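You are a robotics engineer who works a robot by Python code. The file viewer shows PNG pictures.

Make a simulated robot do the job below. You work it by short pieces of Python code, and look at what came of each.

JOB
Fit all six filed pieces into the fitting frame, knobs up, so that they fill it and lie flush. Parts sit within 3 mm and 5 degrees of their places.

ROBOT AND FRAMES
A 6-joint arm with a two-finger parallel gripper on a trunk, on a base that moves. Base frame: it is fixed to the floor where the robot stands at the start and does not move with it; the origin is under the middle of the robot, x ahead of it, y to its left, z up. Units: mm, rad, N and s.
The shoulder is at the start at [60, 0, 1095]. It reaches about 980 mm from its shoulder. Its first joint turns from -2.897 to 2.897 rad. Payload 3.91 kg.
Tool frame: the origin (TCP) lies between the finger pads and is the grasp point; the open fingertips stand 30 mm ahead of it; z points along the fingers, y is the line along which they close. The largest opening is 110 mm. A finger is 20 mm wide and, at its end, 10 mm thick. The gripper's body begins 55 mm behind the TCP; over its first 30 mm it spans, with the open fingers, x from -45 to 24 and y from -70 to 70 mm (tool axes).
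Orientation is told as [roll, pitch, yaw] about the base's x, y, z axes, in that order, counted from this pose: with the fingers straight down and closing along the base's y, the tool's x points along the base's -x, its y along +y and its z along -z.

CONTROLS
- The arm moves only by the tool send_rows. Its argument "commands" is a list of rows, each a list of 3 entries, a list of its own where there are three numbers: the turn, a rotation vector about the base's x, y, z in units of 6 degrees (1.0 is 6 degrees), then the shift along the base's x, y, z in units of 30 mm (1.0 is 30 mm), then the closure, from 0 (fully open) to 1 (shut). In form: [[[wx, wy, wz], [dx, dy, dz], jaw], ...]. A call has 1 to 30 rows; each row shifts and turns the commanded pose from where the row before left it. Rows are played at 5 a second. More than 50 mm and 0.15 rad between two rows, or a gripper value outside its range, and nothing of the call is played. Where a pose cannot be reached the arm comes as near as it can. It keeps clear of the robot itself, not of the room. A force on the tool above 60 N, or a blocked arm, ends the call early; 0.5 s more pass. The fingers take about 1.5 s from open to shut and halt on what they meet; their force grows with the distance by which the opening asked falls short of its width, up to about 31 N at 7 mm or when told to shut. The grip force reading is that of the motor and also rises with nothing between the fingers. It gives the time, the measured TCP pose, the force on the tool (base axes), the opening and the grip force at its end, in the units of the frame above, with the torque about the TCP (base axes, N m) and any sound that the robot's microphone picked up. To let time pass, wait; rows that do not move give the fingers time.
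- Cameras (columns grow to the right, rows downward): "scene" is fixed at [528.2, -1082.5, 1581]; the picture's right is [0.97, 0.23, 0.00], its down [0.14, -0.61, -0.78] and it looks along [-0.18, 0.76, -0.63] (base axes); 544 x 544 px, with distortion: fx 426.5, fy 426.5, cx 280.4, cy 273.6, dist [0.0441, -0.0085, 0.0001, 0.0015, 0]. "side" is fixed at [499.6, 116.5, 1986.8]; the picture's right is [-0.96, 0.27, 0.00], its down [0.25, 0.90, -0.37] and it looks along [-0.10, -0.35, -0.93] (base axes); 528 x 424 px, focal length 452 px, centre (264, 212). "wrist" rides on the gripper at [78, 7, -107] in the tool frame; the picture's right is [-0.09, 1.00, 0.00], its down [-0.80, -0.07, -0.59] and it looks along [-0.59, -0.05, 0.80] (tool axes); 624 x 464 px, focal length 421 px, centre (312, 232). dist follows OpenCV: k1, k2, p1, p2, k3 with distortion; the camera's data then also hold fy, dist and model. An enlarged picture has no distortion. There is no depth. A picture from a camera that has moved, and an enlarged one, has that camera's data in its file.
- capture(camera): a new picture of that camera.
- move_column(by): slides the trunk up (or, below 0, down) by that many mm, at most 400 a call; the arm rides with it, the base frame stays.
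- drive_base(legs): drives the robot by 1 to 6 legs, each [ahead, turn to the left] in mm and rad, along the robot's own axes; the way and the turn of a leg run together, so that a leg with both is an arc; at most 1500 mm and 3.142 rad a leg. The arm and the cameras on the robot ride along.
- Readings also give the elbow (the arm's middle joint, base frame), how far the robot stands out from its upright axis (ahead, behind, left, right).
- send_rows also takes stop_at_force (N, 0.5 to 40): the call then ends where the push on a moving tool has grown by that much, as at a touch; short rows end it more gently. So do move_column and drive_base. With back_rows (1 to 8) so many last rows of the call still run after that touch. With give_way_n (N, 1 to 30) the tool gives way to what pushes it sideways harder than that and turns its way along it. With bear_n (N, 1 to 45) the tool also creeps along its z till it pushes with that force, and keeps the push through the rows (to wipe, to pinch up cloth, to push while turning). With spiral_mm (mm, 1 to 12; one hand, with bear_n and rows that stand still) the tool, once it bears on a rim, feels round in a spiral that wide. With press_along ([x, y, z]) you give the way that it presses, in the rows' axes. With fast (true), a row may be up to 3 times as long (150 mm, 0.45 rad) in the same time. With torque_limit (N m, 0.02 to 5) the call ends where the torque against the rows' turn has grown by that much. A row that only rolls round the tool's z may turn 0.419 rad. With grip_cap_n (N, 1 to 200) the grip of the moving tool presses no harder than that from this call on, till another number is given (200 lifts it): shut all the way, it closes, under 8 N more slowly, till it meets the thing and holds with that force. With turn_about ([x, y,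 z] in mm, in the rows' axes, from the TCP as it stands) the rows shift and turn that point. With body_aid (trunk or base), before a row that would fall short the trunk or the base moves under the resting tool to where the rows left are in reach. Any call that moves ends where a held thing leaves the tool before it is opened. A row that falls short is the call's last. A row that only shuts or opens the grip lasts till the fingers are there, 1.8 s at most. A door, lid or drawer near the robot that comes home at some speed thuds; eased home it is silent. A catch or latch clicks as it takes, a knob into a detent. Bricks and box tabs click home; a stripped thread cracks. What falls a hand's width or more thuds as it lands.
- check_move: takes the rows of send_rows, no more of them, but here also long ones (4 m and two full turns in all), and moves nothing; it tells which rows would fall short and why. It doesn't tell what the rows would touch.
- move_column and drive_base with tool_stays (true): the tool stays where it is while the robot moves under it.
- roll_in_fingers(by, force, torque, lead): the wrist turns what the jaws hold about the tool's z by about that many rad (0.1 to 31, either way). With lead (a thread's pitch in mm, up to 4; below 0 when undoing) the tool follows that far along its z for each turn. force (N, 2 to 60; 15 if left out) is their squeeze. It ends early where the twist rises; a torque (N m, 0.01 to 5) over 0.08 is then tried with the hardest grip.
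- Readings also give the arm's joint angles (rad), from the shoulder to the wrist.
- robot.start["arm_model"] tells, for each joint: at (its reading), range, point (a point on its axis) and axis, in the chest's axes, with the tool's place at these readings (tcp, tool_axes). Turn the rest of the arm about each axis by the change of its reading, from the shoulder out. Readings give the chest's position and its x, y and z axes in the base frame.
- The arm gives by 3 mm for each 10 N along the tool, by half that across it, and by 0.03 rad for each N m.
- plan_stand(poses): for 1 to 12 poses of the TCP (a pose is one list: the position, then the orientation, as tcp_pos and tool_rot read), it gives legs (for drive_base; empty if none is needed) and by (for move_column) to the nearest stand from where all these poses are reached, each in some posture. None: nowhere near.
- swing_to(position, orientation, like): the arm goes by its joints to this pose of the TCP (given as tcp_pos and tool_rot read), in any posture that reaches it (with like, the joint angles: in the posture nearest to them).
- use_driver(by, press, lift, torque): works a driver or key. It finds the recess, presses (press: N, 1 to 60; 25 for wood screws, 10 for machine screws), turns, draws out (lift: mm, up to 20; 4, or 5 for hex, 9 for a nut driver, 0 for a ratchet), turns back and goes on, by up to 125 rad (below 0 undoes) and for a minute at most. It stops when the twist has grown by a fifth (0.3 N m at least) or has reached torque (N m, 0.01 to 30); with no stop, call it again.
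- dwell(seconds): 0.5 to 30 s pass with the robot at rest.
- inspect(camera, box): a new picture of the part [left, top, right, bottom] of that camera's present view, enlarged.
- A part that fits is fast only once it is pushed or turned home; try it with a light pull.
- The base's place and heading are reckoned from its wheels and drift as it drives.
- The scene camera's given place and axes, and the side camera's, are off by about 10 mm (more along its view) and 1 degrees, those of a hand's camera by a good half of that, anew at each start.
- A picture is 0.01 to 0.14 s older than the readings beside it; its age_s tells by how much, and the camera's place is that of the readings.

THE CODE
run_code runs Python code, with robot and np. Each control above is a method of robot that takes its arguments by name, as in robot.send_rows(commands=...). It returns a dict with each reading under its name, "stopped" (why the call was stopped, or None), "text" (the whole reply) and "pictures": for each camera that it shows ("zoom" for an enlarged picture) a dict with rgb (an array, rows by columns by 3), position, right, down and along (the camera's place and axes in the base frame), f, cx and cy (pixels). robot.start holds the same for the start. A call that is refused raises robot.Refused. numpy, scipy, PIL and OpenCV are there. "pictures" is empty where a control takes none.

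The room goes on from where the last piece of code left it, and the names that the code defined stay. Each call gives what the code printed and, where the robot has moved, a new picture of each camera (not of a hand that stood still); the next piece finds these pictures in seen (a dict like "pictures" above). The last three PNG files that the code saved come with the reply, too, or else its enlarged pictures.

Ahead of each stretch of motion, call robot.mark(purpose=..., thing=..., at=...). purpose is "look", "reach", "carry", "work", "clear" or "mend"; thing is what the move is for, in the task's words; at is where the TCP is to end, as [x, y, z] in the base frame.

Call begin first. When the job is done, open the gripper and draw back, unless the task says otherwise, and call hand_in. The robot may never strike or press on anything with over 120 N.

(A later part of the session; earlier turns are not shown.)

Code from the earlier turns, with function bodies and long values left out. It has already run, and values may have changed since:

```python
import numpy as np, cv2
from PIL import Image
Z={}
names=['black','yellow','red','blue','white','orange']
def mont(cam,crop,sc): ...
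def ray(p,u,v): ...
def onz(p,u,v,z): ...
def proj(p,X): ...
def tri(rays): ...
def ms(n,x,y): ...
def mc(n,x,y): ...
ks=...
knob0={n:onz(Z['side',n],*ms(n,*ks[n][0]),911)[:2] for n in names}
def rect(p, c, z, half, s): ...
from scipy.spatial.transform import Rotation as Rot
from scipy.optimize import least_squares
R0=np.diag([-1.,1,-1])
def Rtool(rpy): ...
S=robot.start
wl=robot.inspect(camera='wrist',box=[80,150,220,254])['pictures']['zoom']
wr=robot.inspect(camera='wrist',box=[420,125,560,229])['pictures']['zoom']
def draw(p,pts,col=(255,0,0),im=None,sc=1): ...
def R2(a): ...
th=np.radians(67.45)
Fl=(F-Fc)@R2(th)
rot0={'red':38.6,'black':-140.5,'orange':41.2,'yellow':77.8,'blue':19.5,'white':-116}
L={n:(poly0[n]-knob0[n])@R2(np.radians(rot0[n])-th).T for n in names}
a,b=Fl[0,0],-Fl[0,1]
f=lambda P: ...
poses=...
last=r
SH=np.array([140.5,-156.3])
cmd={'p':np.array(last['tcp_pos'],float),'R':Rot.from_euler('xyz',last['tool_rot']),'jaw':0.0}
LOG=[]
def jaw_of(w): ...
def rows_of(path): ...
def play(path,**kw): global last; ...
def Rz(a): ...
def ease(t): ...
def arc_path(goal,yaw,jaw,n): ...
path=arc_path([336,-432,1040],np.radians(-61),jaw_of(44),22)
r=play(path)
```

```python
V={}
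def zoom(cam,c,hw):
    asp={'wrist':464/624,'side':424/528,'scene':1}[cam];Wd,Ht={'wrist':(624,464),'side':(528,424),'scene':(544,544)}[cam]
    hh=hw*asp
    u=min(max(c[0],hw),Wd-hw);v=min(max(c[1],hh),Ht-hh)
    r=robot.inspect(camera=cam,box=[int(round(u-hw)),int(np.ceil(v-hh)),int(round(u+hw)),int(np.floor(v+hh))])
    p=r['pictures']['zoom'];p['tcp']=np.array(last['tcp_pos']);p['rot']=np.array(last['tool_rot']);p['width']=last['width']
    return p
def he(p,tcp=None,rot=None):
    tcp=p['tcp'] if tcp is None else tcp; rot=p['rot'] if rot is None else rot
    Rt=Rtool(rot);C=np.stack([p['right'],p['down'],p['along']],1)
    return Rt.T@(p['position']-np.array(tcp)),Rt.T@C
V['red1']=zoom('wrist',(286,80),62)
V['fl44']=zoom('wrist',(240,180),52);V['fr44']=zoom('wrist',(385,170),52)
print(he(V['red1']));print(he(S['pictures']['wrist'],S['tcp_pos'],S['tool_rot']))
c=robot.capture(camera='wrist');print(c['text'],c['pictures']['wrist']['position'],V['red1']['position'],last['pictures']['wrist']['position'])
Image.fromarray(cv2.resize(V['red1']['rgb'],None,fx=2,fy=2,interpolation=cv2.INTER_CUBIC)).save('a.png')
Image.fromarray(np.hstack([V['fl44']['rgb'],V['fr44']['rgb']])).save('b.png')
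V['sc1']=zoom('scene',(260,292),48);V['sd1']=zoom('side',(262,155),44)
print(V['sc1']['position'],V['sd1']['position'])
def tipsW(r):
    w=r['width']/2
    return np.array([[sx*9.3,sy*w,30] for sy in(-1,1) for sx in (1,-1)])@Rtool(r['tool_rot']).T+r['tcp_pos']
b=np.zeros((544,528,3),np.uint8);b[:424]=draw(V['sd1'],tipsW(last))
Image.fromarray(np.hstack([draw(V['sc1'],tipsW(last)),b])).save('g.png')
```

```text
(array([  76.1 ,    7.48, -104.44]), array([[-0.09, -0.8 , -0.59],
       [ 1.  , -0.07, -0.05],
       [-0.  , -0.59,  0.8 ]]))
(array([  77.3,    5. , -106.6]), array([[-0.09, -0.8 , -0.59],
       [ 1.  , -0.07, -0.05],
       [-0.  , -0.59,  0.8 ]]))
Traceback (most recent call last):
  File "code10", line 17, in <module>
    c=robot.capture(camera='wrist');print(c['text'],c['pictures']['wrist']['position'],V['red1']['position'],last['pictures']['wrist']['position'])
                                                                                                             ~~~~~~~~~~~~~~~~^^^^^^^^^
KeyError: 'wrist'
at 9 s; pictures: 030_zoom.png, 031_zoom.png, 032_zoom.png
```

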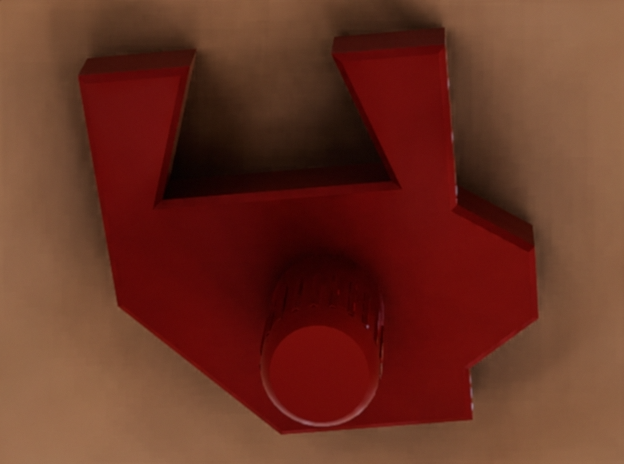

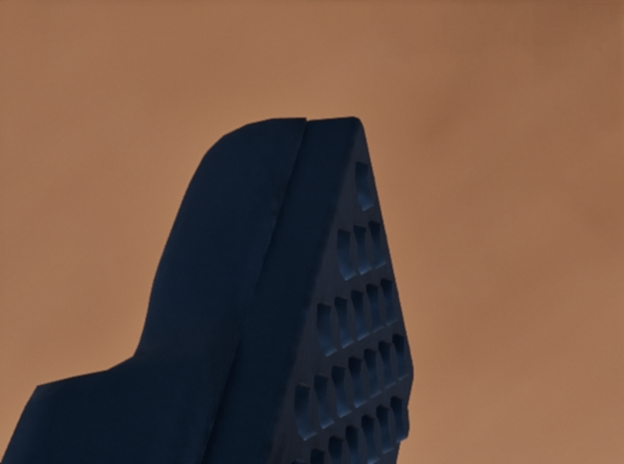

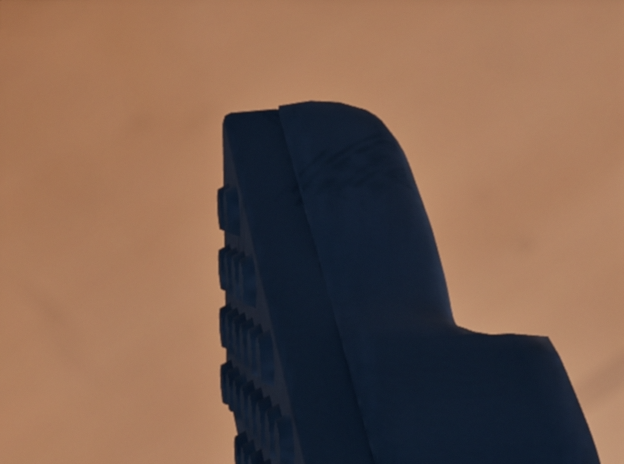

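```python
np.set_printoptions(precision=4,suppress=True,linewidth=160)
print(he(V['red1'],cmd['p'],cmd['R'].as_euler('xyz')))
print(he(V['red1']))
print(he(S['pictures']['wrist'],S['tcp_pos'],S['tool_rot']))
c=robot.capture(camera='wrist');print(c['text'],c['pictures']['wrist']['position'],V['red1']['position'],seen['wrist']['position'])
V['sc1']=zoom('scene',(260,292),48);V['sd1']=zoom('side',(262,155),44)
print(V['sc1']['position'],V['sd1']['position'],V['sd1']['right'])
def tipsW(r):
    w=r['width']/2
    return np.array([[sx*9.3,sy*w,30] for sy in(-1,1) for sx in (1,-1)])@Rtool(r['tool_rot']).T+r['tcp_pos']
b=np.zeros((544,528,3),np.uint8);b[:424]=draw(V['sd1'],tipsW(last))
Image.fromarray(np.hstack([draw(V['sc1'],tipsW(last)),b])).save('g.png')
AM=S['arm_model']
def fk(r):
    q=np.array(r['joint angles'])-AM['at'];p=np.array(AM['tcp'],float);Rr=np.array(AM['tool_axes']).T
    for i in range(6,-1,-1):
        M=Rot.from_rotvec(np.array(AM['axis'][i])*q[i]).as_matrix();o=np.array(AM['point'][i])
        p=o+M@(p-o);Rr=M@Rr
    C=np.array(r['chest axes']).T
    return C@p+r['chest position'],Rot.from_matrix(C@Rr@R0).as_euler('xyz')
print(fk(last),fk(S))
print(onz(V['red1'],319,367,910))
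print(tri([ray(V['red1'],319,367),ray(Z['side','red'],*ms('red',*ks['red'][0])),ray(Z['scene','red'],*mc('red',*ks['red'][1]))]))
```

```text
(array([  76.8437,    5.5505, -106.2   ]), array([[-0.0883, -0.8005, -0.5928],
       [ 0.9962, -0.0749, -0.0473],
       [-0.0065, -0.5946,  0.804 ]]))
(array([  76.095 ,    7.4828, -104.44  ]), array([[-0.089 , -0.801 , -0.5919],
       [ 0.9961, -0.0724, -0.0517],
       [-0.0014, -0.5942,  0.8043]]))
(array([  77.3,    5. , -106.6]), array([[-0.0872, -0.8013, -0.5919],
       [ 0.9962, -0.0704, -0.0515],
       [-0.0004, -0.5942,  0.8043]]))
taken [ 303.6 -362.1 1146.2] [ 303.6 -362.1 1146.2] [ 303.6 -362.1 1146.2]
[  528.2 -1082.6  1581. ] [ 499.6  116.5 1986.8] [-0.9625  0.2712  0.    ]
(array([ 335.0789, -433.2245, 1039.3411]), array([ 0.0049, -0.0008, -1.0638])) (array([ -57.1455, -423.6205, 1198.3048]), array([-0.0007,  0.    ,  0.    ]))
[ 326.902  -445.4796  910.    ]
(array([ 331.1276, -438.4246,  913.4806]), [np.float64(7.249067194342461), np.float64(10.841306404416589), np.float64(5.083425006366882)])
at 9 s; pictures: g.png
```

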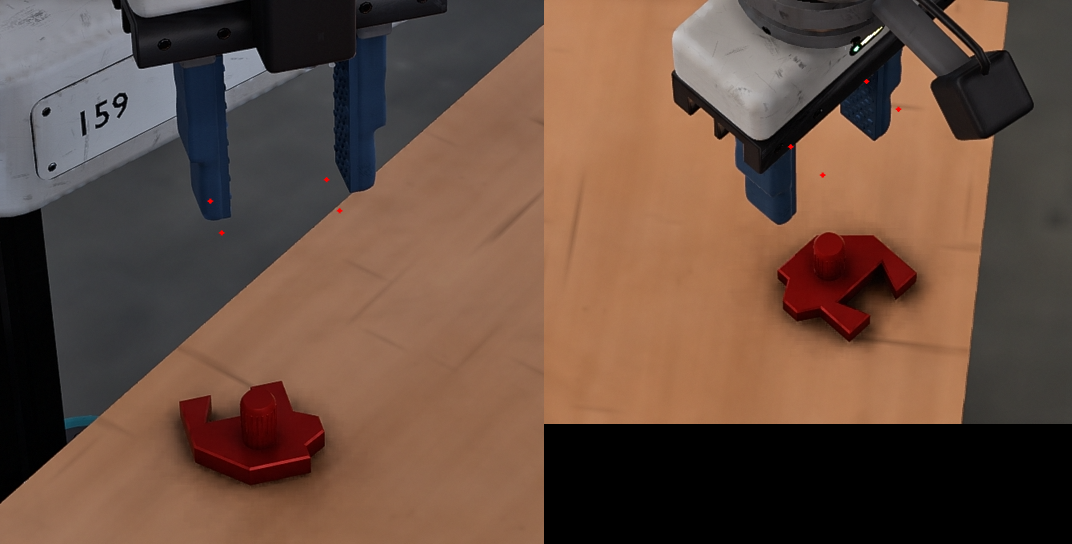

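```python
HES=[he(V['red1'],*fk(last)),he(S['pictures']['wrist'],*fk(S))]
print(HES)
Hp=np.mean([h[0] for h in HES],0);HR=Rot.from_matrix([h[1] for h in HES]).mean().as_matrix()
fobs=[(wl,110.2,-1,1,(372,80)),(wl,110.2,-1,-1,(435,268)),(wr,110.2,1,1,(181,78)),(wr,110.2,1,-1,(156,278)),
(V['fl44'],44.1,-1,1,(360,116)),(V['fl44'],44.1,-1,-1,(414,372)),(V['fr44'],44.1,1,1,(224,114))]
def pj(p,Xc): return np.stack([p['cx']+p['f']*Xc[...,0]/Xc[...,2],p['cy']+p['f']*Xc[...,1]/Xc[...,2]],-1)
def fres(x):
    cp=Hp+x[:3];cR=Rot.from_rotvec(x[3:6]).as_matrix()@HR;out=[]
    for p,w,sy,sx,uv in fobs:
        X=np.array([sx*x[6],sy*(w/2+x[7]),30]);out+=list((pj(p,(X-cp)@cR)-uv)/2)
    return np.array(out)
s=least_squares(lambda x:np.r_[fres(x),x[:3]/4,x[3:6]/0.007,(x[6]-9.5)/1,(x[7]-0.3)/0.5],np.r_[np.zeros(6),9.5,0])
print(s.x,fres(s.x)*2,np.sqrt(np.diag(np.linalg.inv(s.jac.T@s.jac))))
CAL=s.x.copy()
def toolpose(p):
    C=np.stack([p['right'],p['down'],p['along']],1);C=Rot.from_matrix(C).as_matrix()
    Rt=C@HR.T;return p['position']-Rt@Hp,Rt
def cor(p,x=None):
    x=CAL if x is None else x
    t,Rt=toolpose(p);C=Rt@Rot.from_rotvec(x[3:6]).as_matrix()@HR
    q=dict(p);q['position']=t+Rt@(Hp+x[:3]);q['right'],q['down'],q['along']=C.T;return q
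p=cor(V['red1'])
for z in (905,910,915): print(onz(p,319,367,z))
rp=[(472,419),(281,434),(118,305),(79,75),(191,67),(159,205),(397,185),(332,54),(445,45),(457,206),(534,249),(538,318),(471,367)]
for z in (883,887,891):
    P=np.array([onz(p,*q,z)[:2] for q in rp]);e=np.roll(P,-1,0)-P;print(np.linalg.norm(e,axis=1).round(2),np.degrees(np.arctan2(e[:,1],e[:,0])).round(1))
```

```text
[(array([  77.378 ,    7.5367, -106.8845]), array([[-0.0892, -0.8009, -0.5921],
       [ 0.9961, -0.0726, -0.0517],
       [-0.0016, -0.5943,  0.8042]])), (array([  76.7593,    6.2521, -106.2958]), array([[-0.0872, -0.8013, -0.5919],
       [ 0.9962, -0.0708, -0.051 ],
       [-0.0011, -0.5942,  0.8043]]))]
[ 3.1146  1.2066 -7.5908  0.0027 -0.0007  0.0065  9.61    0.9649] [-1.3892  0.7519 -0.8723 -1.283  -0.385  -0.1591 -0.1369  0.8244  1.7953  0.341   0.2044  0.3992  0.0373 -0.8073] [0.9629 0.7688 0.7139 0.004  0.0064 0.0023 0.0789 0.1366]
[ 326.5915 -447.294   905.    ]
[ 326.1196 -445.5156  910.    ]
[ 325.6476 -443.7373  915.    ]
[25.43 26.43 27.78 13.54 16.92 29.74 16.97 13.54 18.79 11.08  8.78 10.69  7.02] [-151.9  163.   118.    27.3  -84.1   28.1  140.1   27.8  -61.8   -5.   -61.6 -119.6  -64.9]
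[25.05 26.04 27.37 13.34 16.67 29.3  16.72 13.34 18.51 10.91  8.65 10.54  6.91] [-151.9  163.   118.    27.3  -84.1   28.1  140.1   27.8  -61.8   -5.   -61.6 -119.6  -64.9]
[24.68 25.65 26.96 13.14 16.42 28.86 16.47 13.14 18.23 10.75  8.52 10.38  6.81] [-151.9  163.   118.    27.3  -84.1   28.1  140.1   27.8  -61.8   -5.   -61.6 -119.6  -64.9]
at 9 s; pictures: none, as the robot has not moved
```

```python
np.set_printoptions(precision=2,suppress=True,linewidth=160)
def line(goal,Rg,jaw,n,start=None,ez=True):
    p0,Ra,j0=(cmd['p'],cmd['R'],cmd['jaw']) if start is None else start
    if not isinstance(Rg,Rot): Rg=Rz(Rg)
    rv=(Rg*Ra.inv()).as_rotvec();out=[]
    for i in range(1,n+1):
        s=ease(i/n) if ez else i/n
        out.append((p0+(np.array(goal,float)-p0)*s,Rot.from_rotvec(rv*s)*Ra,jaw))
    return out
def now():
    p=robot.capture(camera='wrist')['pictures']['wrist'];t,Rt=toolpose(p)
    e=Rot.from_matrix(Rt@R0).as_euler('xyz');f_=fk(last)
    print('cam-tcp',t,e.round(4).tolist(),'fk',f_[0],f_[1].round(4).tolist());return p
now()
r=play(line([326,-445.5,960],np.radians(-62),jaw_of(44),6))
p=now()
c=proj(cor(p),[324,-437,887])[0]
V['red2']=zoom('wrist',c,80)
Image.fromarray(cv2.resize(V['red2']['rgb'],None,fx=2,fy=2,interpolation=cv2.INTER_CUBIC)).save('a.png')
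```

```text
cam-tcp [ 335.45 -432.67 1039.65] [0.0051, -0.0009, -1.0648] fk [ 335.08 -433.22 1039.34] [0.0049, -0.0008, -1.0638]
t 11.0 stopped None | cmd [ 326.  -445.5  960. ] [0.0, 0.0, -1.0821] | tcp [326.3, -444.5, 960.6] [0.006, 0.003, -1.079] F [0.0, 0.2, -0.4] T [-0.04, 0.0, -0.01] w 44.1 0.1
cam-tcp [ 326.96 -444.9   960.51] [0.0044, 0.0009, -1.0793] fk [ 325.61 -445.61  959.39] [0.0057, 0.0008, -1.0811]
at 11 s; pictures: scene, wrist, side, a.png
```

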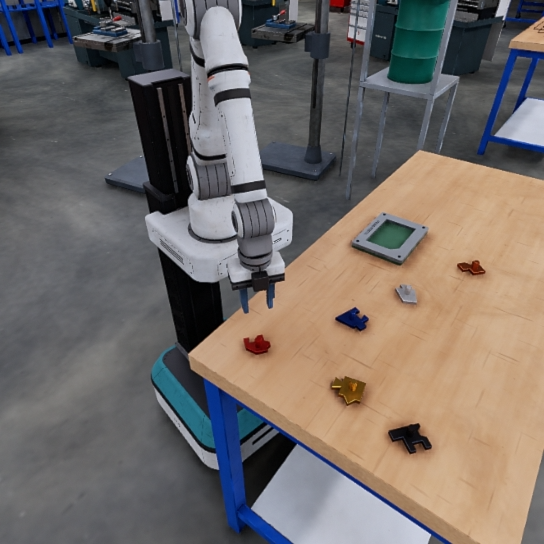

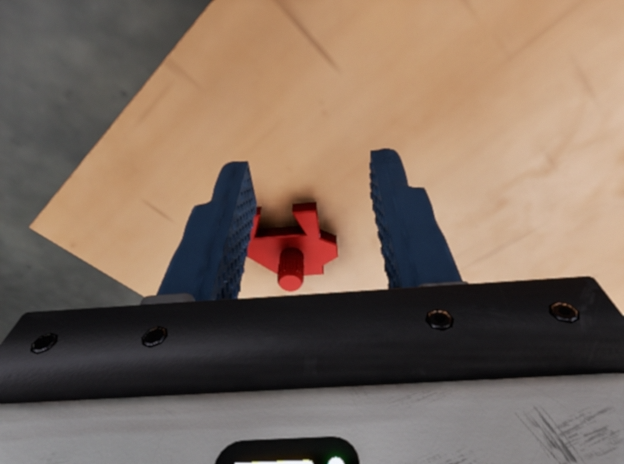

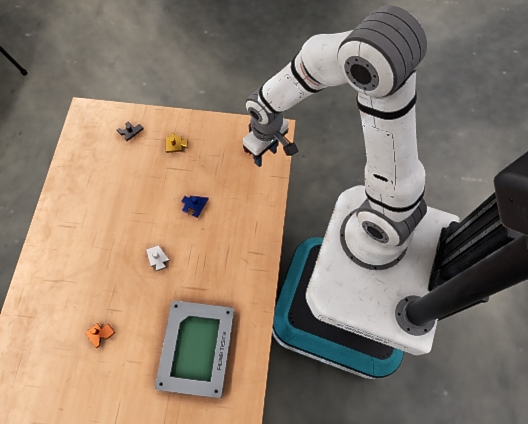

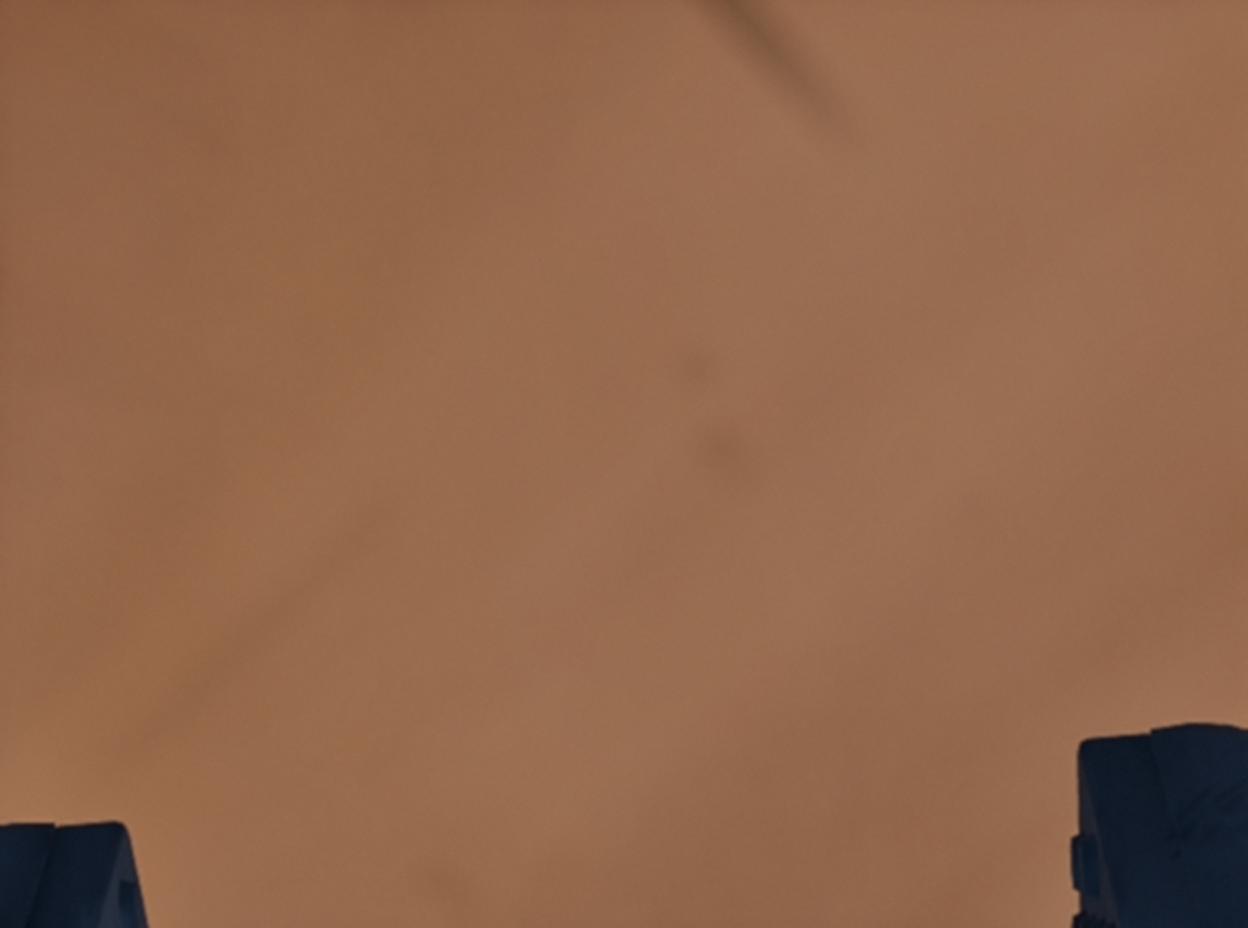

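```python
print(last['text'])
V['red2']=zoom('wrist',(292,245),66)
Image.fromarray(cv2.resize(V['red2']['rgb'],None,fx=2,fy=2,interpolation=cv2.INTER_CUBIC)).save('a.png')
V['sc2']=zoom('scene',(258,322),50)
Image.fromarray(draw(V['sc2'],tipsW(last))).save('g.png')
print(onz(cor(p),290,279,910))
d=np.abs(seen['side']['rgb'].astype(int)-S['pictures']['side']['rgb']).clip(0,255).astype(np.uint8)
Image.fromarray(d).save('d.png')
```

```text
time_s: 11.0
tcp_pos: [326.3, -444.5, 960.6]
tool_rot: [0.006, 0.003, -1.079]
contact_force: [0.0, 0.2, -0.4]
wrist_torque: [-0.04, 0.0, -0.01]
width: 44.1
grip_force: 0.1
joint angles: [0.353, 0.25, 0.0, 2.4, 0.012, 0.492, 0.066]
elbow: [212.7, -269.8, 1473.3]
joints allow a turn about the tool's z of: [2.793, -2.967]
trunk travel left (down, up): [-520.0, 90.0]
robot x, y, heading: [91.0, -120.3, -0.655]
stands out: [439.0, 260.0, 263.0, 263.0]
chest position: [92.6, -119.9, 1094.4]
chest axes: [[0.7951, -0.6064, 0.0], [0.6064, 0.7951, -0.0001], [0.0, 0.0001, 1.0]]
[ 344.52 -515.78  910.  ]
at 11 s; pictures: a.png, g.png, d.png
```

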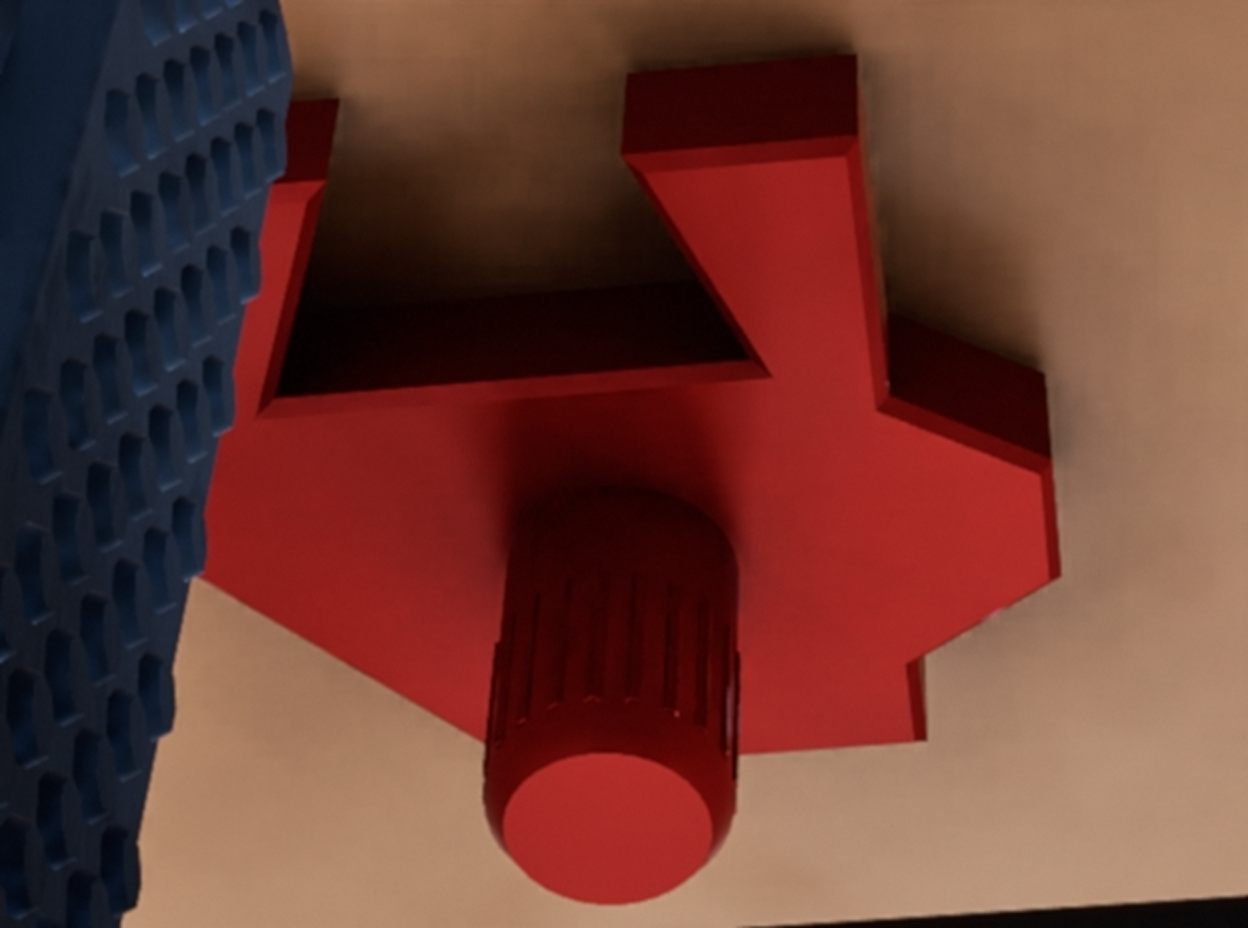

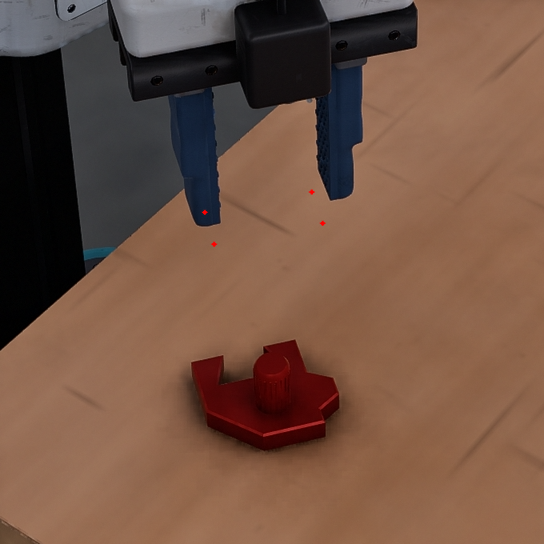

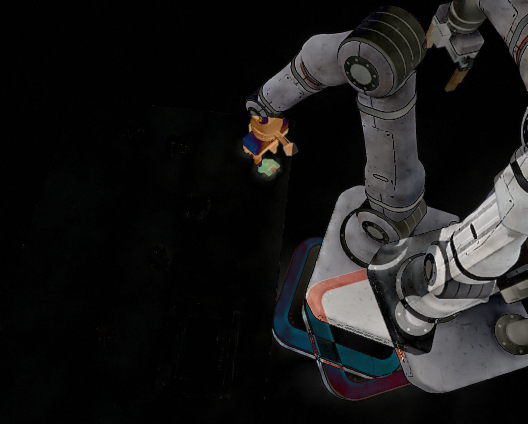

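```python
from scipy.ndimage import map_coordinates, gaussian_filter1d
print(tri([ray(cor(c_),*q) for c_,q in [({**V['red1'],'f':421.3,'cx':312,'cy':232},(73,167)),(p,(29,228))]]))
def mk(P,snap=True):
    P=np.array(P);ar=np.sum(P[:,0]*np.roll(P[:,1],-1)-P[:,1]*np.roll(P[:,0],-1))
    if ar<0:P=P[::-1]
    e=np.roll(P,-1,0)-P;th=np.arctan2(-e[:,0],e[:,1]);k=np.round(th/(np.pi/2))*np.pi/2
    fix=np.abs(th-k)<np.radians(9);th=np.where(fix,k,th);m=P+e/2
    return {'th':th,'m':m,'o':np.zeros(len(P)),'fix':fix}
def verts(M,inset=0):
    n=np.stack([np.cos(M['th']),np.sin(M['th'])],1);d=(n*M['m']).sum(1)+M['o']-inset
    n0=np.roll(n,1,0);d0=np.roll(d,1);det=n0[:,0]*n[:,1]-n0[:,1]*n[:,0]
    return np.stack([(d0*n[:,1]-d*n0[:,1])/det,(n0[:,0]*d-n[:,0]*d0)/det],1)
MOD={n:mk(L[n]) for n in names};MOD['frame']=mk(Fl)
G={'h':8.,'cw':0.9,'ch':0.9,'kr':7.5,'kt':6.0,'kh':22.}
def inpoly(P,Q):
    x,y=Q[...,0][...,None],Q[...,1][...,None];a,b=P,np.roll(P,-1,0)
    c=((a[:,1]>y)!=(b[:,1]>y))&(x<(b[:,0]-a[:,0])*(y-a[:,1])/(b[:,1]-a[:,1]+1e-12)+a[:,0])
    return c.sum(-1)%2==1
def lvl(M,l,G_=None):
    g=G if G_ is None else G_
    P=verts(M,g['cw'] if l==0 else 0);return np.c_[P,np.full(len(P),[0,-g['ch'],-g['h']][l])]
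def camT(p):
    T=np.eye(4);T[:3,:3]=Rot.from_matrix(np.stack([p['right'],p['down'],p['along']],1)).as_matrix();T[:3,3]=p['position'];return T
def mkT(t,rv):
    T=np.eye(4);T[:3,:3]=Rot.from_rotvec(rv).as_matrix();T[:3,3]=t;return T
def ap(T,X): return X@T[:3,:3].T+T[:3,3]
inv=np.linalg.inv
def Ttc():
    T=np.eye(4);T[:3,:3]=Rot.from_rotvec(CAL[3:6]).as_matrix()@HR;T[:3,3]=Hp+CAL[:3];return T
def occ_piece(n,Tco,Xc,mg=0.8):
    # is camera-frame point hidden by piece n (pose Tco)?
    Ti=inv(Tco);X=ap(Ti,Xc);C=Ti[:3,3];hid=np.zeros(len(X),bool);P=verts(MOD[n],0.15)
    for z in np.linspace(0,G['kh'],12):
        s=(z-X[:,2])/(C[2]-X[:,2]);Q=X+(C-X)*s[:,None];hid|=(np.hypot(Q[:,0],Q[:,1])<G['kr']+mg)&(s>=-1e-6)
    for z in np.linspace(-G['h'],-G['ch'],8):
        s=(z-X[:,2])/(C[2]-X[:,2]);Q=X+(C-X)*s[:,None];hid|=inpoly(P,Q[:,:2])&(z-X[:,2]>0.3)
    return hid
def occ_hand(p,Xc):
    if p['rgb'].shape[1]!=624: return np.zeros(len(Xc),bool)
    T=Ttc();X=ap(T,Xc);C=T[:3,3];hid=np.zeros(len(X),bool);w=p['width']/2
    for z in np.arange(-55,31.1,2):
        s=(z-X[:,2])/(C[2]-X[:,2]);Q=X+(C-X)*s[:,None]
        hid|=(np.abs(Q[:,0])<11.5)&(np.abs(Q[:,1])>w-0.8)&(np.abs(Q[:,1])<w+(12 if z>9 else 18))
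    Q=X+(C-X)*((-55-X[:,2])/(C[2]-X[:,2]))[:,None];hid|=Q[:,0]<23
    return hid
def edge_at(img,uv0,uv1,win,prefer=0.5,sig=0.8):
    t=uv1-uv0;ln=np.linalg.norm(t);t/=ln;nn=np.array([-t[1],t[0]])
    s=np.arange(-win-3,win+3.01,0.25);a=np.linspace(0,1,max(3,int(ln)))
    pts=uv0+a[:,None,None]*(uv1-uv0)+s[None,:,None]*nn
    if pts[...,0].min()<1 or pts[...,1].min()<1 or pts[...,0].max()>img.shape[1]-2 or pts[...,1].max()>img.shape[0]-2: return None
    pr=cv2.remap(img,(pts[...,0]-PO).astype(np.float32),(pts[...,1]-PO).astype(np.float32),cv2.INTER_LINEAR).mean(0)
    g=np.linalg.norm(gaussian_filter1d(pr,sig*4,axis=0,order=1),axis=1)*4
    k=[i for i in range(1,len(s)-1) if g[i]>=g[i-1] and g[i]>g[i+1] and abs(s[i])<=win]
    if not k: return None
    i=max(k,key=lambda i:g[i]*(1-prefer*(s[i]/win)**2))
    d=s[i]+0.25*0.5*(g[i-1]-g[i+1])/(g[i-1]-2*g[i]+g[i+1])
    return (uv0+uv1)/2+d*nn,g[i]
PO=0.5
def meas_piece(n,p,Tco,win,seg=2.0,extra=None,gmin=1.5,levels=(0,1,2),knob=True):
    M=MOD[n];img=p['rgb'].astype(np.float32);C=inv(Tco)[:3,3];obs=[];LV=[lvl(M,l) for l in range(3)];N=len(M['th'])
    for i in range(N):
        nr=np.array([np.cos(M['th'][i]),np.sin(M['th'][i]),0]);v=C-(LV[1][i]+LV[1][(i+1)%N])/2;v/=np.linalg.norm(v)
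        vis=[True,(nr*G['ch']+np.array([0,0,G['cw']]))@v>0,nr@v>0]
        UV=[pj(p,ap(Tco,LV[l][[i,(i+1)%N]])) for l in range(3)];t=UV[1][1]-UV[1][0];t/=np.linalg.norm(t);off=[np.array([-t[1],t[0]])@u.mean(0) for u in UV]
        sil=max(l for l in range(3) if vis[l])
        for l in levels:
            if not vis[l]: continue
            sep=min([abs(off[l]-off[m]) for m in range(3) if m!=l and vis[m]]+[99])
            if l!=sil and (sep<4 or sep<1.3*win): continue
            A,B=LV[l][i],LV[l][(i+1)%N];ln=np.linalg.norm(B-A);k=max(1,int((ln-2)/seg));ts=np.linspace(1/ln,1-1/ln,k+1)
            Xc=ap(Tco,A+ts[:,None]*(B-A));hid=occ_piece(n,Tco,Xc)|occ_hand(p,Xc)
            if extra is not None: hid|=extra(Xc)
            uv=pj(p,Xc)
            for j in range(k):
                if hid[j] or hid[j+1]: continue
                e=edge_at(img,uv[j],uv[j+1],win)
                if e and e[1]>gmin: obs.append((i,l,*e[0],e[1]))
    if knob:
        a=np.linspace(0,2*np.pi,25);Xc=ap(Tco,np.c_[G['kt']*np.cos(a),G['kt']*np.sin(a),np.full(25,G['kh'])]);uv=pj(p,Xc)
        hid=occ_hand(p,Xc) if p.get('width',50)>20 else np.zeros(25,bool)
        for j in range(24):
            if hid[j] or hid[j+1]: continue
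            e=edge_at(img,uv[j],uv[j+1],win)
            if e and e[1]>gmin: obs.append((j,3,*e[0],e[1]))
    return np.array(obs).reshape(-1,5)
def res_piece(M,p,Tco,obs,g=None):
    g=G if g is None else g;out=np.zeros(len(obs));N=len(M['th'])
    for l in range(3):
        k=obs[:,1]==l
        if not k.any(): continue
        uv=pj(p,ap(Tco,lvl(M,l,g)));i=obs[k,0].astype(int);A,B=uv[i],uv[(i+1)%N];t=B-A;t/=np.linalg.norm(t,axis=1)[:,None];d=obs[k,2:4]-A
        out[k]=t[:,0]*d[:,1]-t[:,1]*d[:,0]
    k=obs[:,1]==3
    if k.any():
        Ti=inv(Tco);C=Ti[:3,3];d=np.c_[(obs[k,2]-p['cx'])/p['f'],(obs[k,3]-p['cy'])/p['f'],np.ones(k.sum())]@Ti[:3,:3].T
        s=(g['kh']-C[2])/d[:,2];Q=C+d*s[:,None];out[k]=(np.hypot(Q[:,0],Q[:,1])-g['kt'])*p['f']/s*0.8
    return out
def show(p,items,sc=2):
    im=cv2.resize(p['rgb'],None,fx=sc,fy=sc,interpolation=cv2.INTER_CUBIC)
    im=np.ascontiguousarray((255*(im/255.)**0.7).astype(np.uint8))
    for polys,obs in items:
        for Xc in polys: cv2.polylines(im,[((pj(p,Xc)*sc-0.5)*16).astype(np.int32)],True,(0,255,255),1,cv2.LINE_AA,4)
        for o in obs: cv2.circle(im,(int((o[2]*sc-.5)*16),int((o[3]*sc-.5)*16)),36,[(255,255,0),(0,255,0),(255,0,255),(255,255,255)][int(o[1])%4],-1,cv2.LINE_AA,4)
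    return im
def wire(n,Tco):
    a=np.linspace(0,2*np.pi,24,endpoint=False)
    return [ap(Tco,lvl(MOD[n],l)) for l in (1,2)]+[ap(Tco,np.c_[G['kt']*np.cos(a),G['kt']*np.sin(a),np.full(24,G['kh'])])]
p2=cor(V['red2']);p1=cor(V['red1'])
k2=onz(p2,607/2,828/2,909);k1=onz(p1,319,367,909);print(k1,k2)
for q in [(622,155),(861,136),(1051,462),(1061,577),(927,741),(273,398),(752,360)]: print(onz(p2,q[0]/2,q[1]/2,886))
for q in [(626,74),(857,55)]: print(onz(p2,q[0]/2,q[1]/2,879))
for q in [(503,830),(712,826)]: print(onz(p2,q[0]/2,q[1]/2,909))
print(onz(p2,622/2,486/2,887))
yr=th-np.radians(38.9)
T1=inv(camT(p1))@mkT([*k1[:2],887],[0,0,yr]);T2=inv(camT(p2))@mkT([*k2[:2],887],[0,0,yr])
Image.fromarray(show(p1,[(wire('red',T1),meas_piece('red',p1,T1,10))])).save('a.png')
Image.fromarray(show(p2,[(wire('red',T2),meas_piece('red',p2,T2,10))])).save('b.png')
```

```text
(array([ 207.34, -551.16,  891.35]), [np.float64(0.27123647185633604), np.float64(0.2712364718562447)])
[ 326.21 -445.87  909.  ] [ 346.1  -519.68  909.  ]
[ 335.12 -491.1   886.  ]
[ 347.17 -484.68  886.  ]
[ 366.99 -501.92  886.  ]
[ 371.34 -509.87  886.  ]
[ 369.16 -525.47  886.  ]
[ 322.2 -515.3  886. ]
[ 347.45 -501.74  886.  ]
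[ 334.75 -490.19  879.  ]
[ 346.65 -483.82  879.  ]
[ 340.69 -522.09  909.  ]
[ 351.55 -517.25  909.  ]
[ 343.53 -512.82  887.  ]
at 11 s; pictures: a.png, b.png
```

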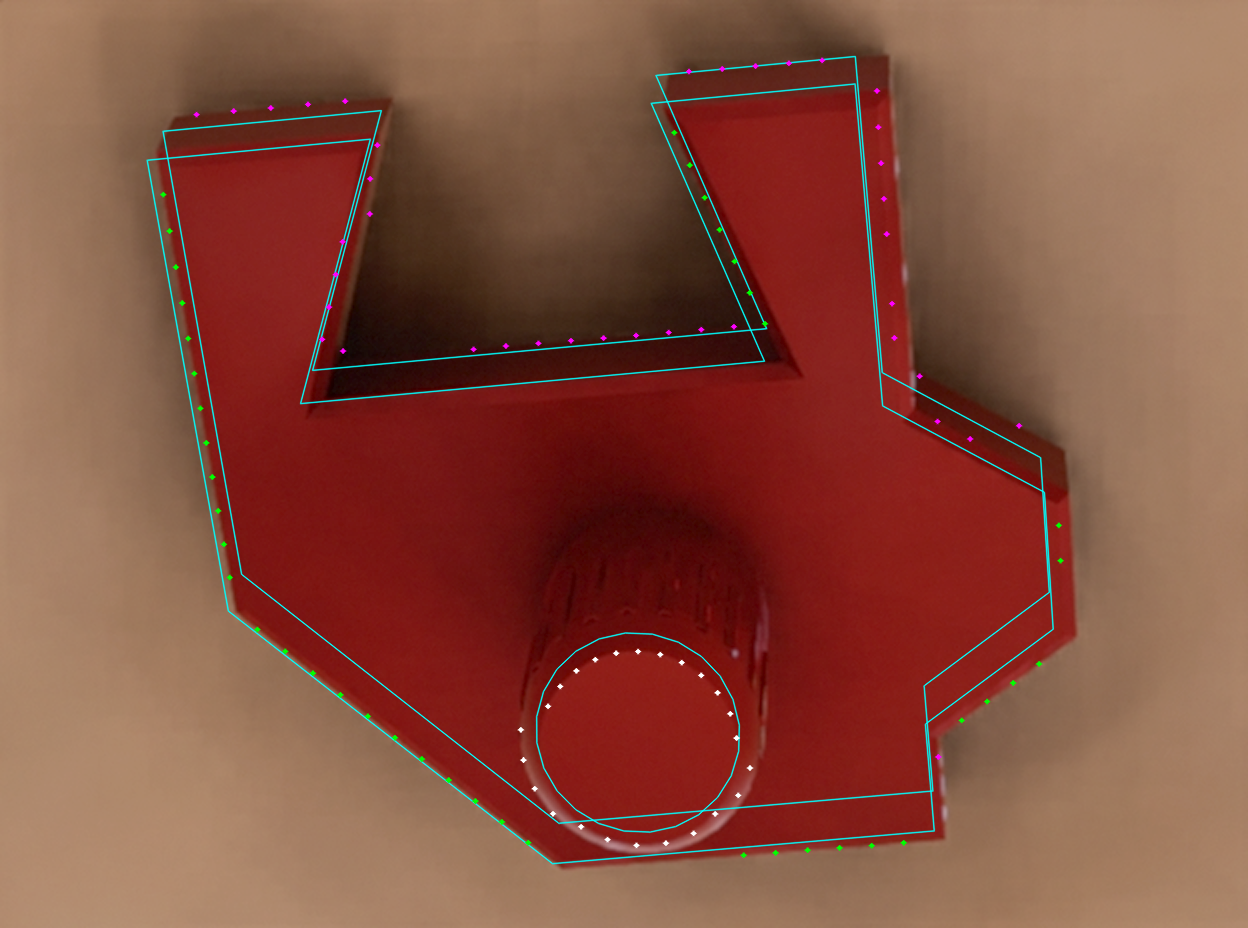

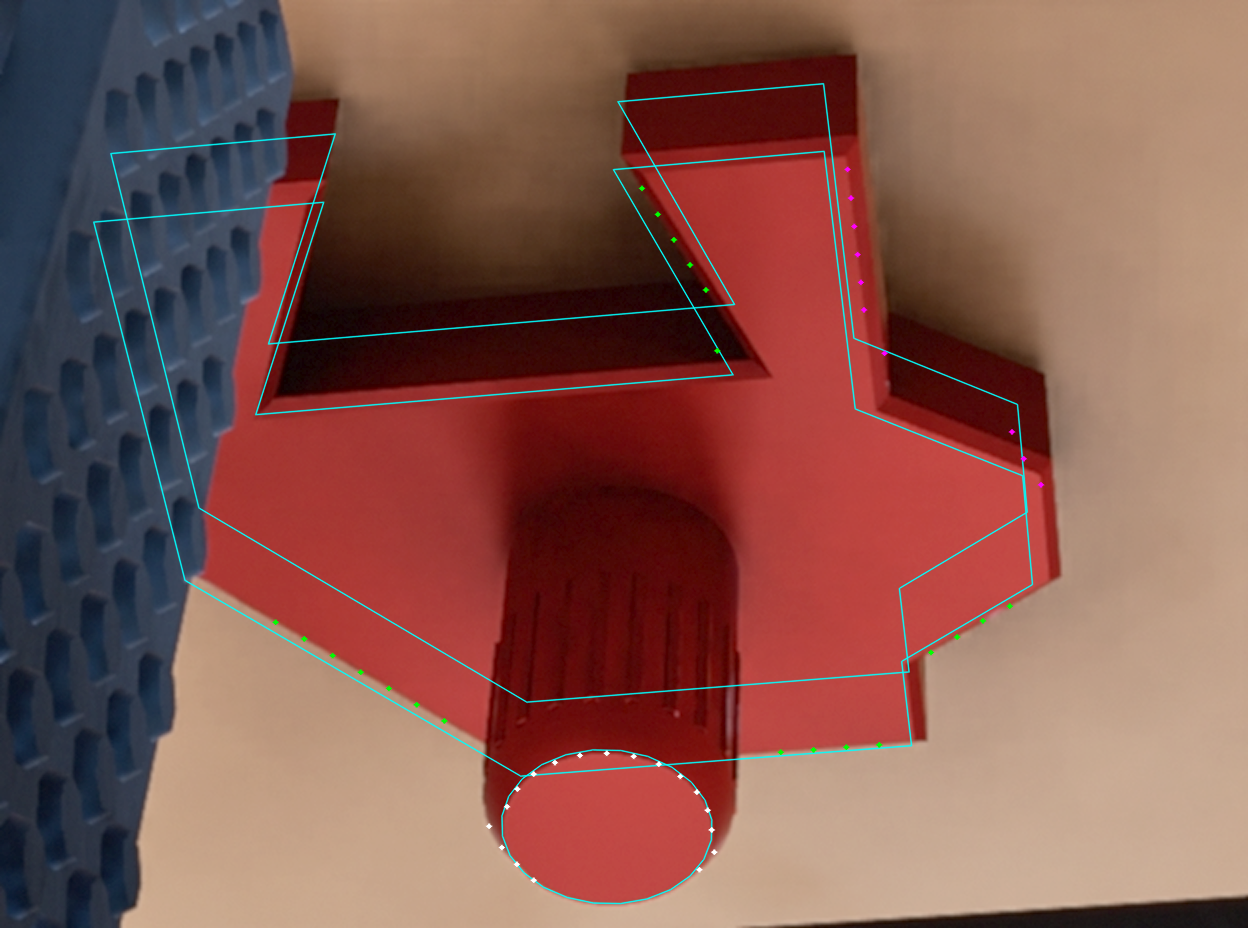

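```python
FULL={'red2':p}
robot.mark(purpose='reach',thing='red filed piece',at=[345,-518,921])
r=play(line([345.3,-517.5,950],np.radians(-62),jaw_of(44),6))
p=now();FULL['red3']=p
c=proj(cor(p),[343,-510,887])[0]
V['red3']=zoom('wrist',c,82)
Image.fromarray(cv2.resize(V['red3']['rgb'],None,fx=2,fy=2,interpolation=cv2.INTER_CUBIC)).save('a.png')
```

```text
t 12.6 stopped None | cmd [ 345.3 -517.5  950. ] [0.0, 0.0, -1.0821] | tcp [345.0, -516.3, 949.1] [0.006, 0.003, -1.079] F [0.3, -0.1, 0.4] T [0.02, 0.01, 0.0] w 44.1 0.1
cam-tcp [ 344.23 -517.41  949.59] [0.0039, 0.0013, -1.0803] fk [ 344.41 -517.65  949.45] [0.0053, 0.0016, -1.078]
at 13 s; pictures: scene, wrist, side, a.png
```

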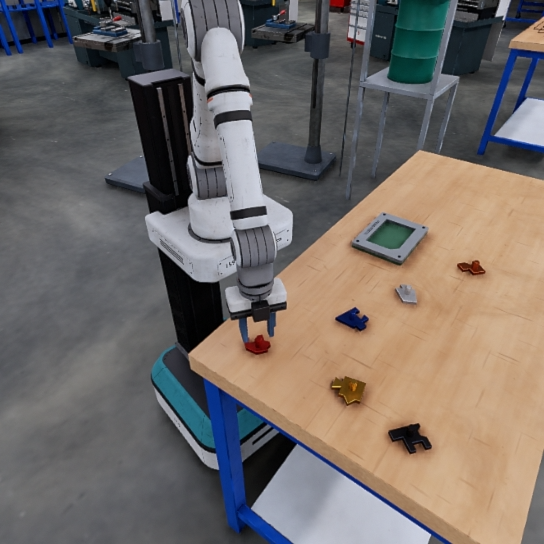

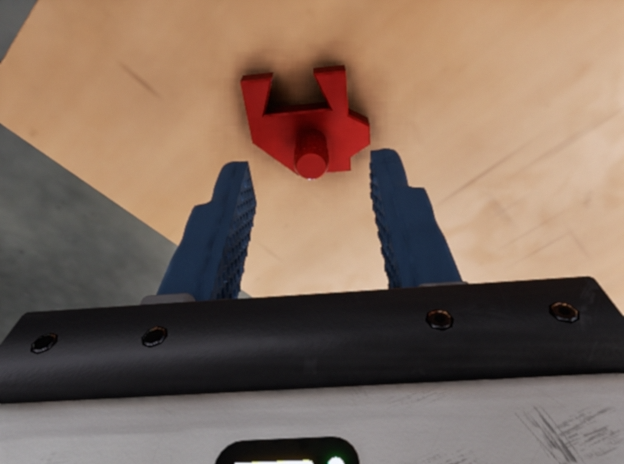

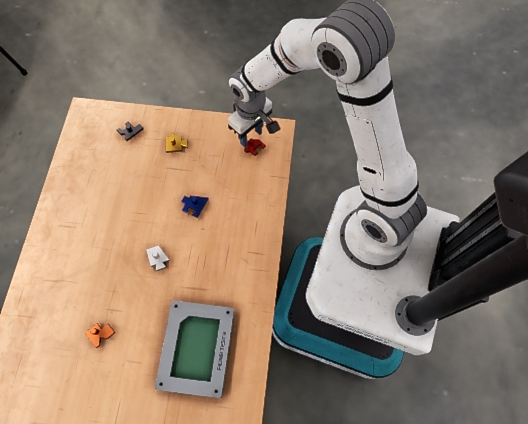

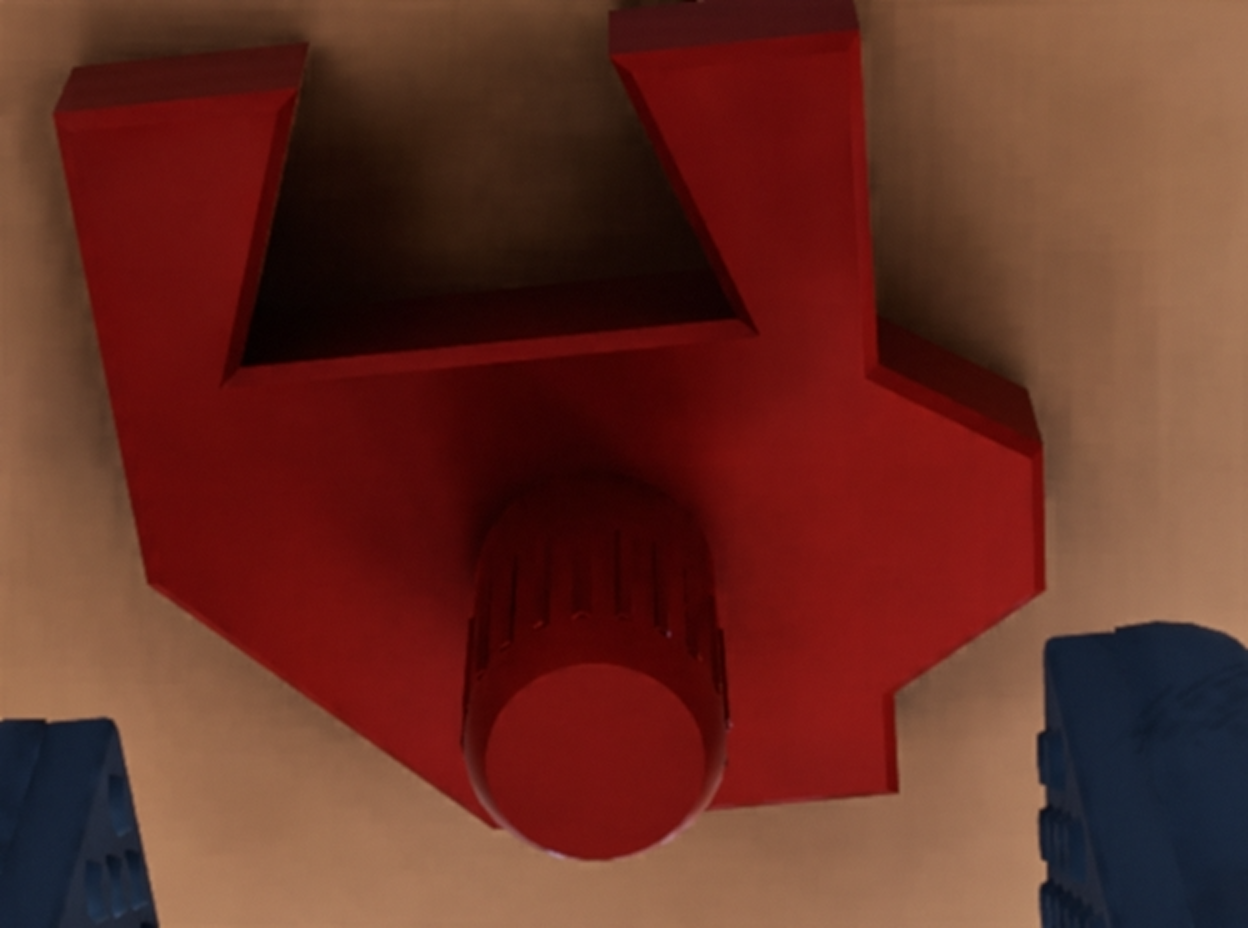

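```python
p3=cor(V['red3'])
prs=[((622,155),(610,54)),((861,136),(860,29)),((1051,462),(1043,443)),((1061,577),(1045,590)),((927,741),(899,793)),((273,398),(240,367)),((752,360),(737,319)),((626,74),(610,12)),((339,98),(308,43)),((1044,374),(1028,388)),((607,828),(595,762)),((256,417),(221,385)),((770,376),(757,334))]
for a,b in prs: print(tri([ray(p2,a[0]/2,a[1]/2),ray(p3,b[0]/2,b[1]/2)]))
V['red3b']=zoom('wrist',(306,121),88)
```

```text
(array([ 333.5 , -487.89,  891.22]), [np.float64(0.5457593735476879), np.float64(0.5457593735476922)])
(array([ 345.17, -481.74,  891.04]), [np.float64(0.6324079229158942), np.float64(0.6324079229159756)])
(array([ 364.27, -498.1 ,  891.56]), [np.float64(0.6098894699595941), np.float64(0.609889469959561)])
(array([ 368.67, -506.19,  891.03]), [np.float64(0.629358644555894), np.float64(0.6293586445559647)])
(array([ 366.59, -521.39,  891.02]), [np.float64(0.607302599056275), np.float64(0.6073025990563223)])
(array([ 320.99, -511.29,  891.43]), [np.float64(0.47273799701831776), np.float64(0.4727379970184041)])
(array([ 345.51, -498.36,  891.  ]), [np.float64(0.5761535070835605), np.float64(0.5761535070835916)])
(array([ 333.55, -488.07,  882.63]), [np.float64(0.48352954784281466), np.float64(0.4835295478428008)])
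(array([ 318.91, -495.91,  882.72]), [np.float64(0.5165397131843984), np.float64(0.5165397131844737)])
(array([ 364.42, -498.25,  882.76]), [np.float64(0.557121704833431), np.float64(0.5571217048334021)])
(array([ 344.14, -515.57,  913.67]), [np.float64(0.5460639042060345), np.float64(0.5460639042060308)])
(array([ 320.35, -512.29,  892.34]), [np.float64(0.511351289715019), np.float64(0.5113512897148512)])
(array([ 346.7 , -498.46,  891.81]), [np.float64(0.5525809645056308), np.float64(0.5525809645057519)])
at 13 s; pictures: 048_zoom.png
```

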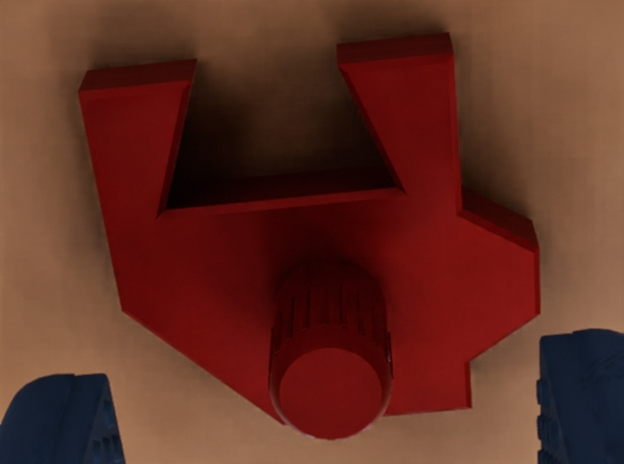

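```python
import copy
def packM(M): return np.r_[M['o'],M['th'][~M['fix']]]
def unpackM(M,x):
    N=len(M['o']);Q=dict(M);Q['o']=x[:N].copy();Q['th']=M['th'].copy();Q['th'][~M['fix']]=x[N:];return Q
rv=[(899,793),(495,829),(148,584),(54,114),(300,87),(240,367),(737,319),(610,54),(860,29),(879,363),(1043,443),(1045,590),(895,695)]
kn=np.array([344.14,-515.57])
P=np.array([onz(p3,q[0]/2,q[1]/2,891.1)[:2] for q in rv]);kn=onz(p3,595/2,762/2,913.7)[:2]
yr=np.radians(28.0)
MOD['red']=mk((P-kn)@R2(yr));G.update(h=9.3,kh=21.7,kt=5.8,ch=0.9,cw=0.9)
views=[V['red1'],V['red2'],V['red3b']]
Ts=[inv(camT(cor(v)))@mkT([*k[:2],892],[0,0,yr]) for v,k in zip(views,[onz(p1,320,374,913.7),onz(p2,607/2,828/2,913.7),kn])]
def fit_shape(n,views,Ts,wins=(6,4,3,2.5),gk=(),ref=-1,tiltsig=0.004,extra=None,zsig=0.05):
    T0=[T.copy() for T in Ts]
    for win in wins:
        OB=[meas_piece(n,v,T,win,extra=None if extra is None else extra[i]) for i,(v,T) in enumerate(zip(views,Ts))];M=MOD[n];x0=packM(M);nm=len(x0)
        def un(x):
            g=dict(G);g.update({k:x[nm+i] for i,k in enumerate(gk)});y=x[nm+len(gk):].reshape(-1,6)
            return unpackM(M,x[:nm]),g,[T@mkT(a[:3],a[3:]/30) for T,a in zip(Ts,y)]
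        def f(x):
            Q,g,TT=un(x);out=[res_piece(Q,v,T,o,g)/0.4 for v,T,o in zip(views,TT,OB)]
            out+=[(x[:nm]-x0)/1.0]+[(T[:3,2]-Tz[:3,2])/tiltsig for T,Tz in zip(TT,T0)]+[[(inv(TT[ref])[2,3]-inv(T0[ref])[2,3])/zsig]]
            return np.concatenate(out)
        s=least_squares(f,np.r_[x0,[G[k] for k in gk],np.zeros(6*len(Ts))],loss='soft_l1' if win>3 else 'cauchy',f_scale=1.5)
        MOD[n],g,Ts=un(s.x);G.update(g)
    print(n,[ (len(o),round(float(np.median(np.abs(res_piece(MOD[n],v,T,o)))),2)) for v,T,o in zip(views,Ts,OB)],{k:round(float(v),3) for k,v in G.items()})
    return Ts,OB
Ts,OB=fit_shape('red',views,Ts,gk=('h','cw','ch','kt','kh'),wins=(6,4,3,2.5,2.5))
def pT(T): return f"{T[:3,3]} deg {np.degrees(Rot.from_matrix(T[:3,:3]).as_euler('xyz'))}"
for v,T in zip(views,Ts): print(pT(camT(cor(v))@T))
print(verts(MOD['red']),np.degrees(MOD['red']['th']))
for i in range(3): Image.fromarray(show(views[i],[(wire('red',Ts[i]),OB[i])])).save(f'{"abc"[i]}.png')
```

```text
red [(179, 0.08), (126, 0.09), (165, 0.09)] {'h': 9.2, 'cw': 0.808, 'ch': 0.85, 'kr': 7.5, 'kt': 5.732, 'kh': 21.566}
[ 326.16 -444.78  892.7 ] deg [ 0.12 -0.19 28.14]
[ 344.64 -515.02  892.72] deg [ 0.09 -0.16 28.54]
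[ 343.74 -515.85  891.88] deg [ 0.07 -0.11 28.46]
[[ 16.91  -8.86]
 [ 25.99  -3.17]
 [ 25.99   5.73]
 [ 16.92  11.4 ]
 [ 16.92  29.49]
 [  3.7   29.49]
 [  9.33  14.74]
 [-18.37  14.74]
 [-12.67  29.5 ]
 [-25.89  29.5 ]
 [-25.89   2.53]
 [ -7.79 -15.57]
 [ 16.91 -15.57]] [ -57.91    0.     57.98    0.     90.   -159.11   90.    -21.1    90.   -180.   -135.01  -90.     -0.  ]
at 13 s; pictures: a.png, b.png, c.png
```

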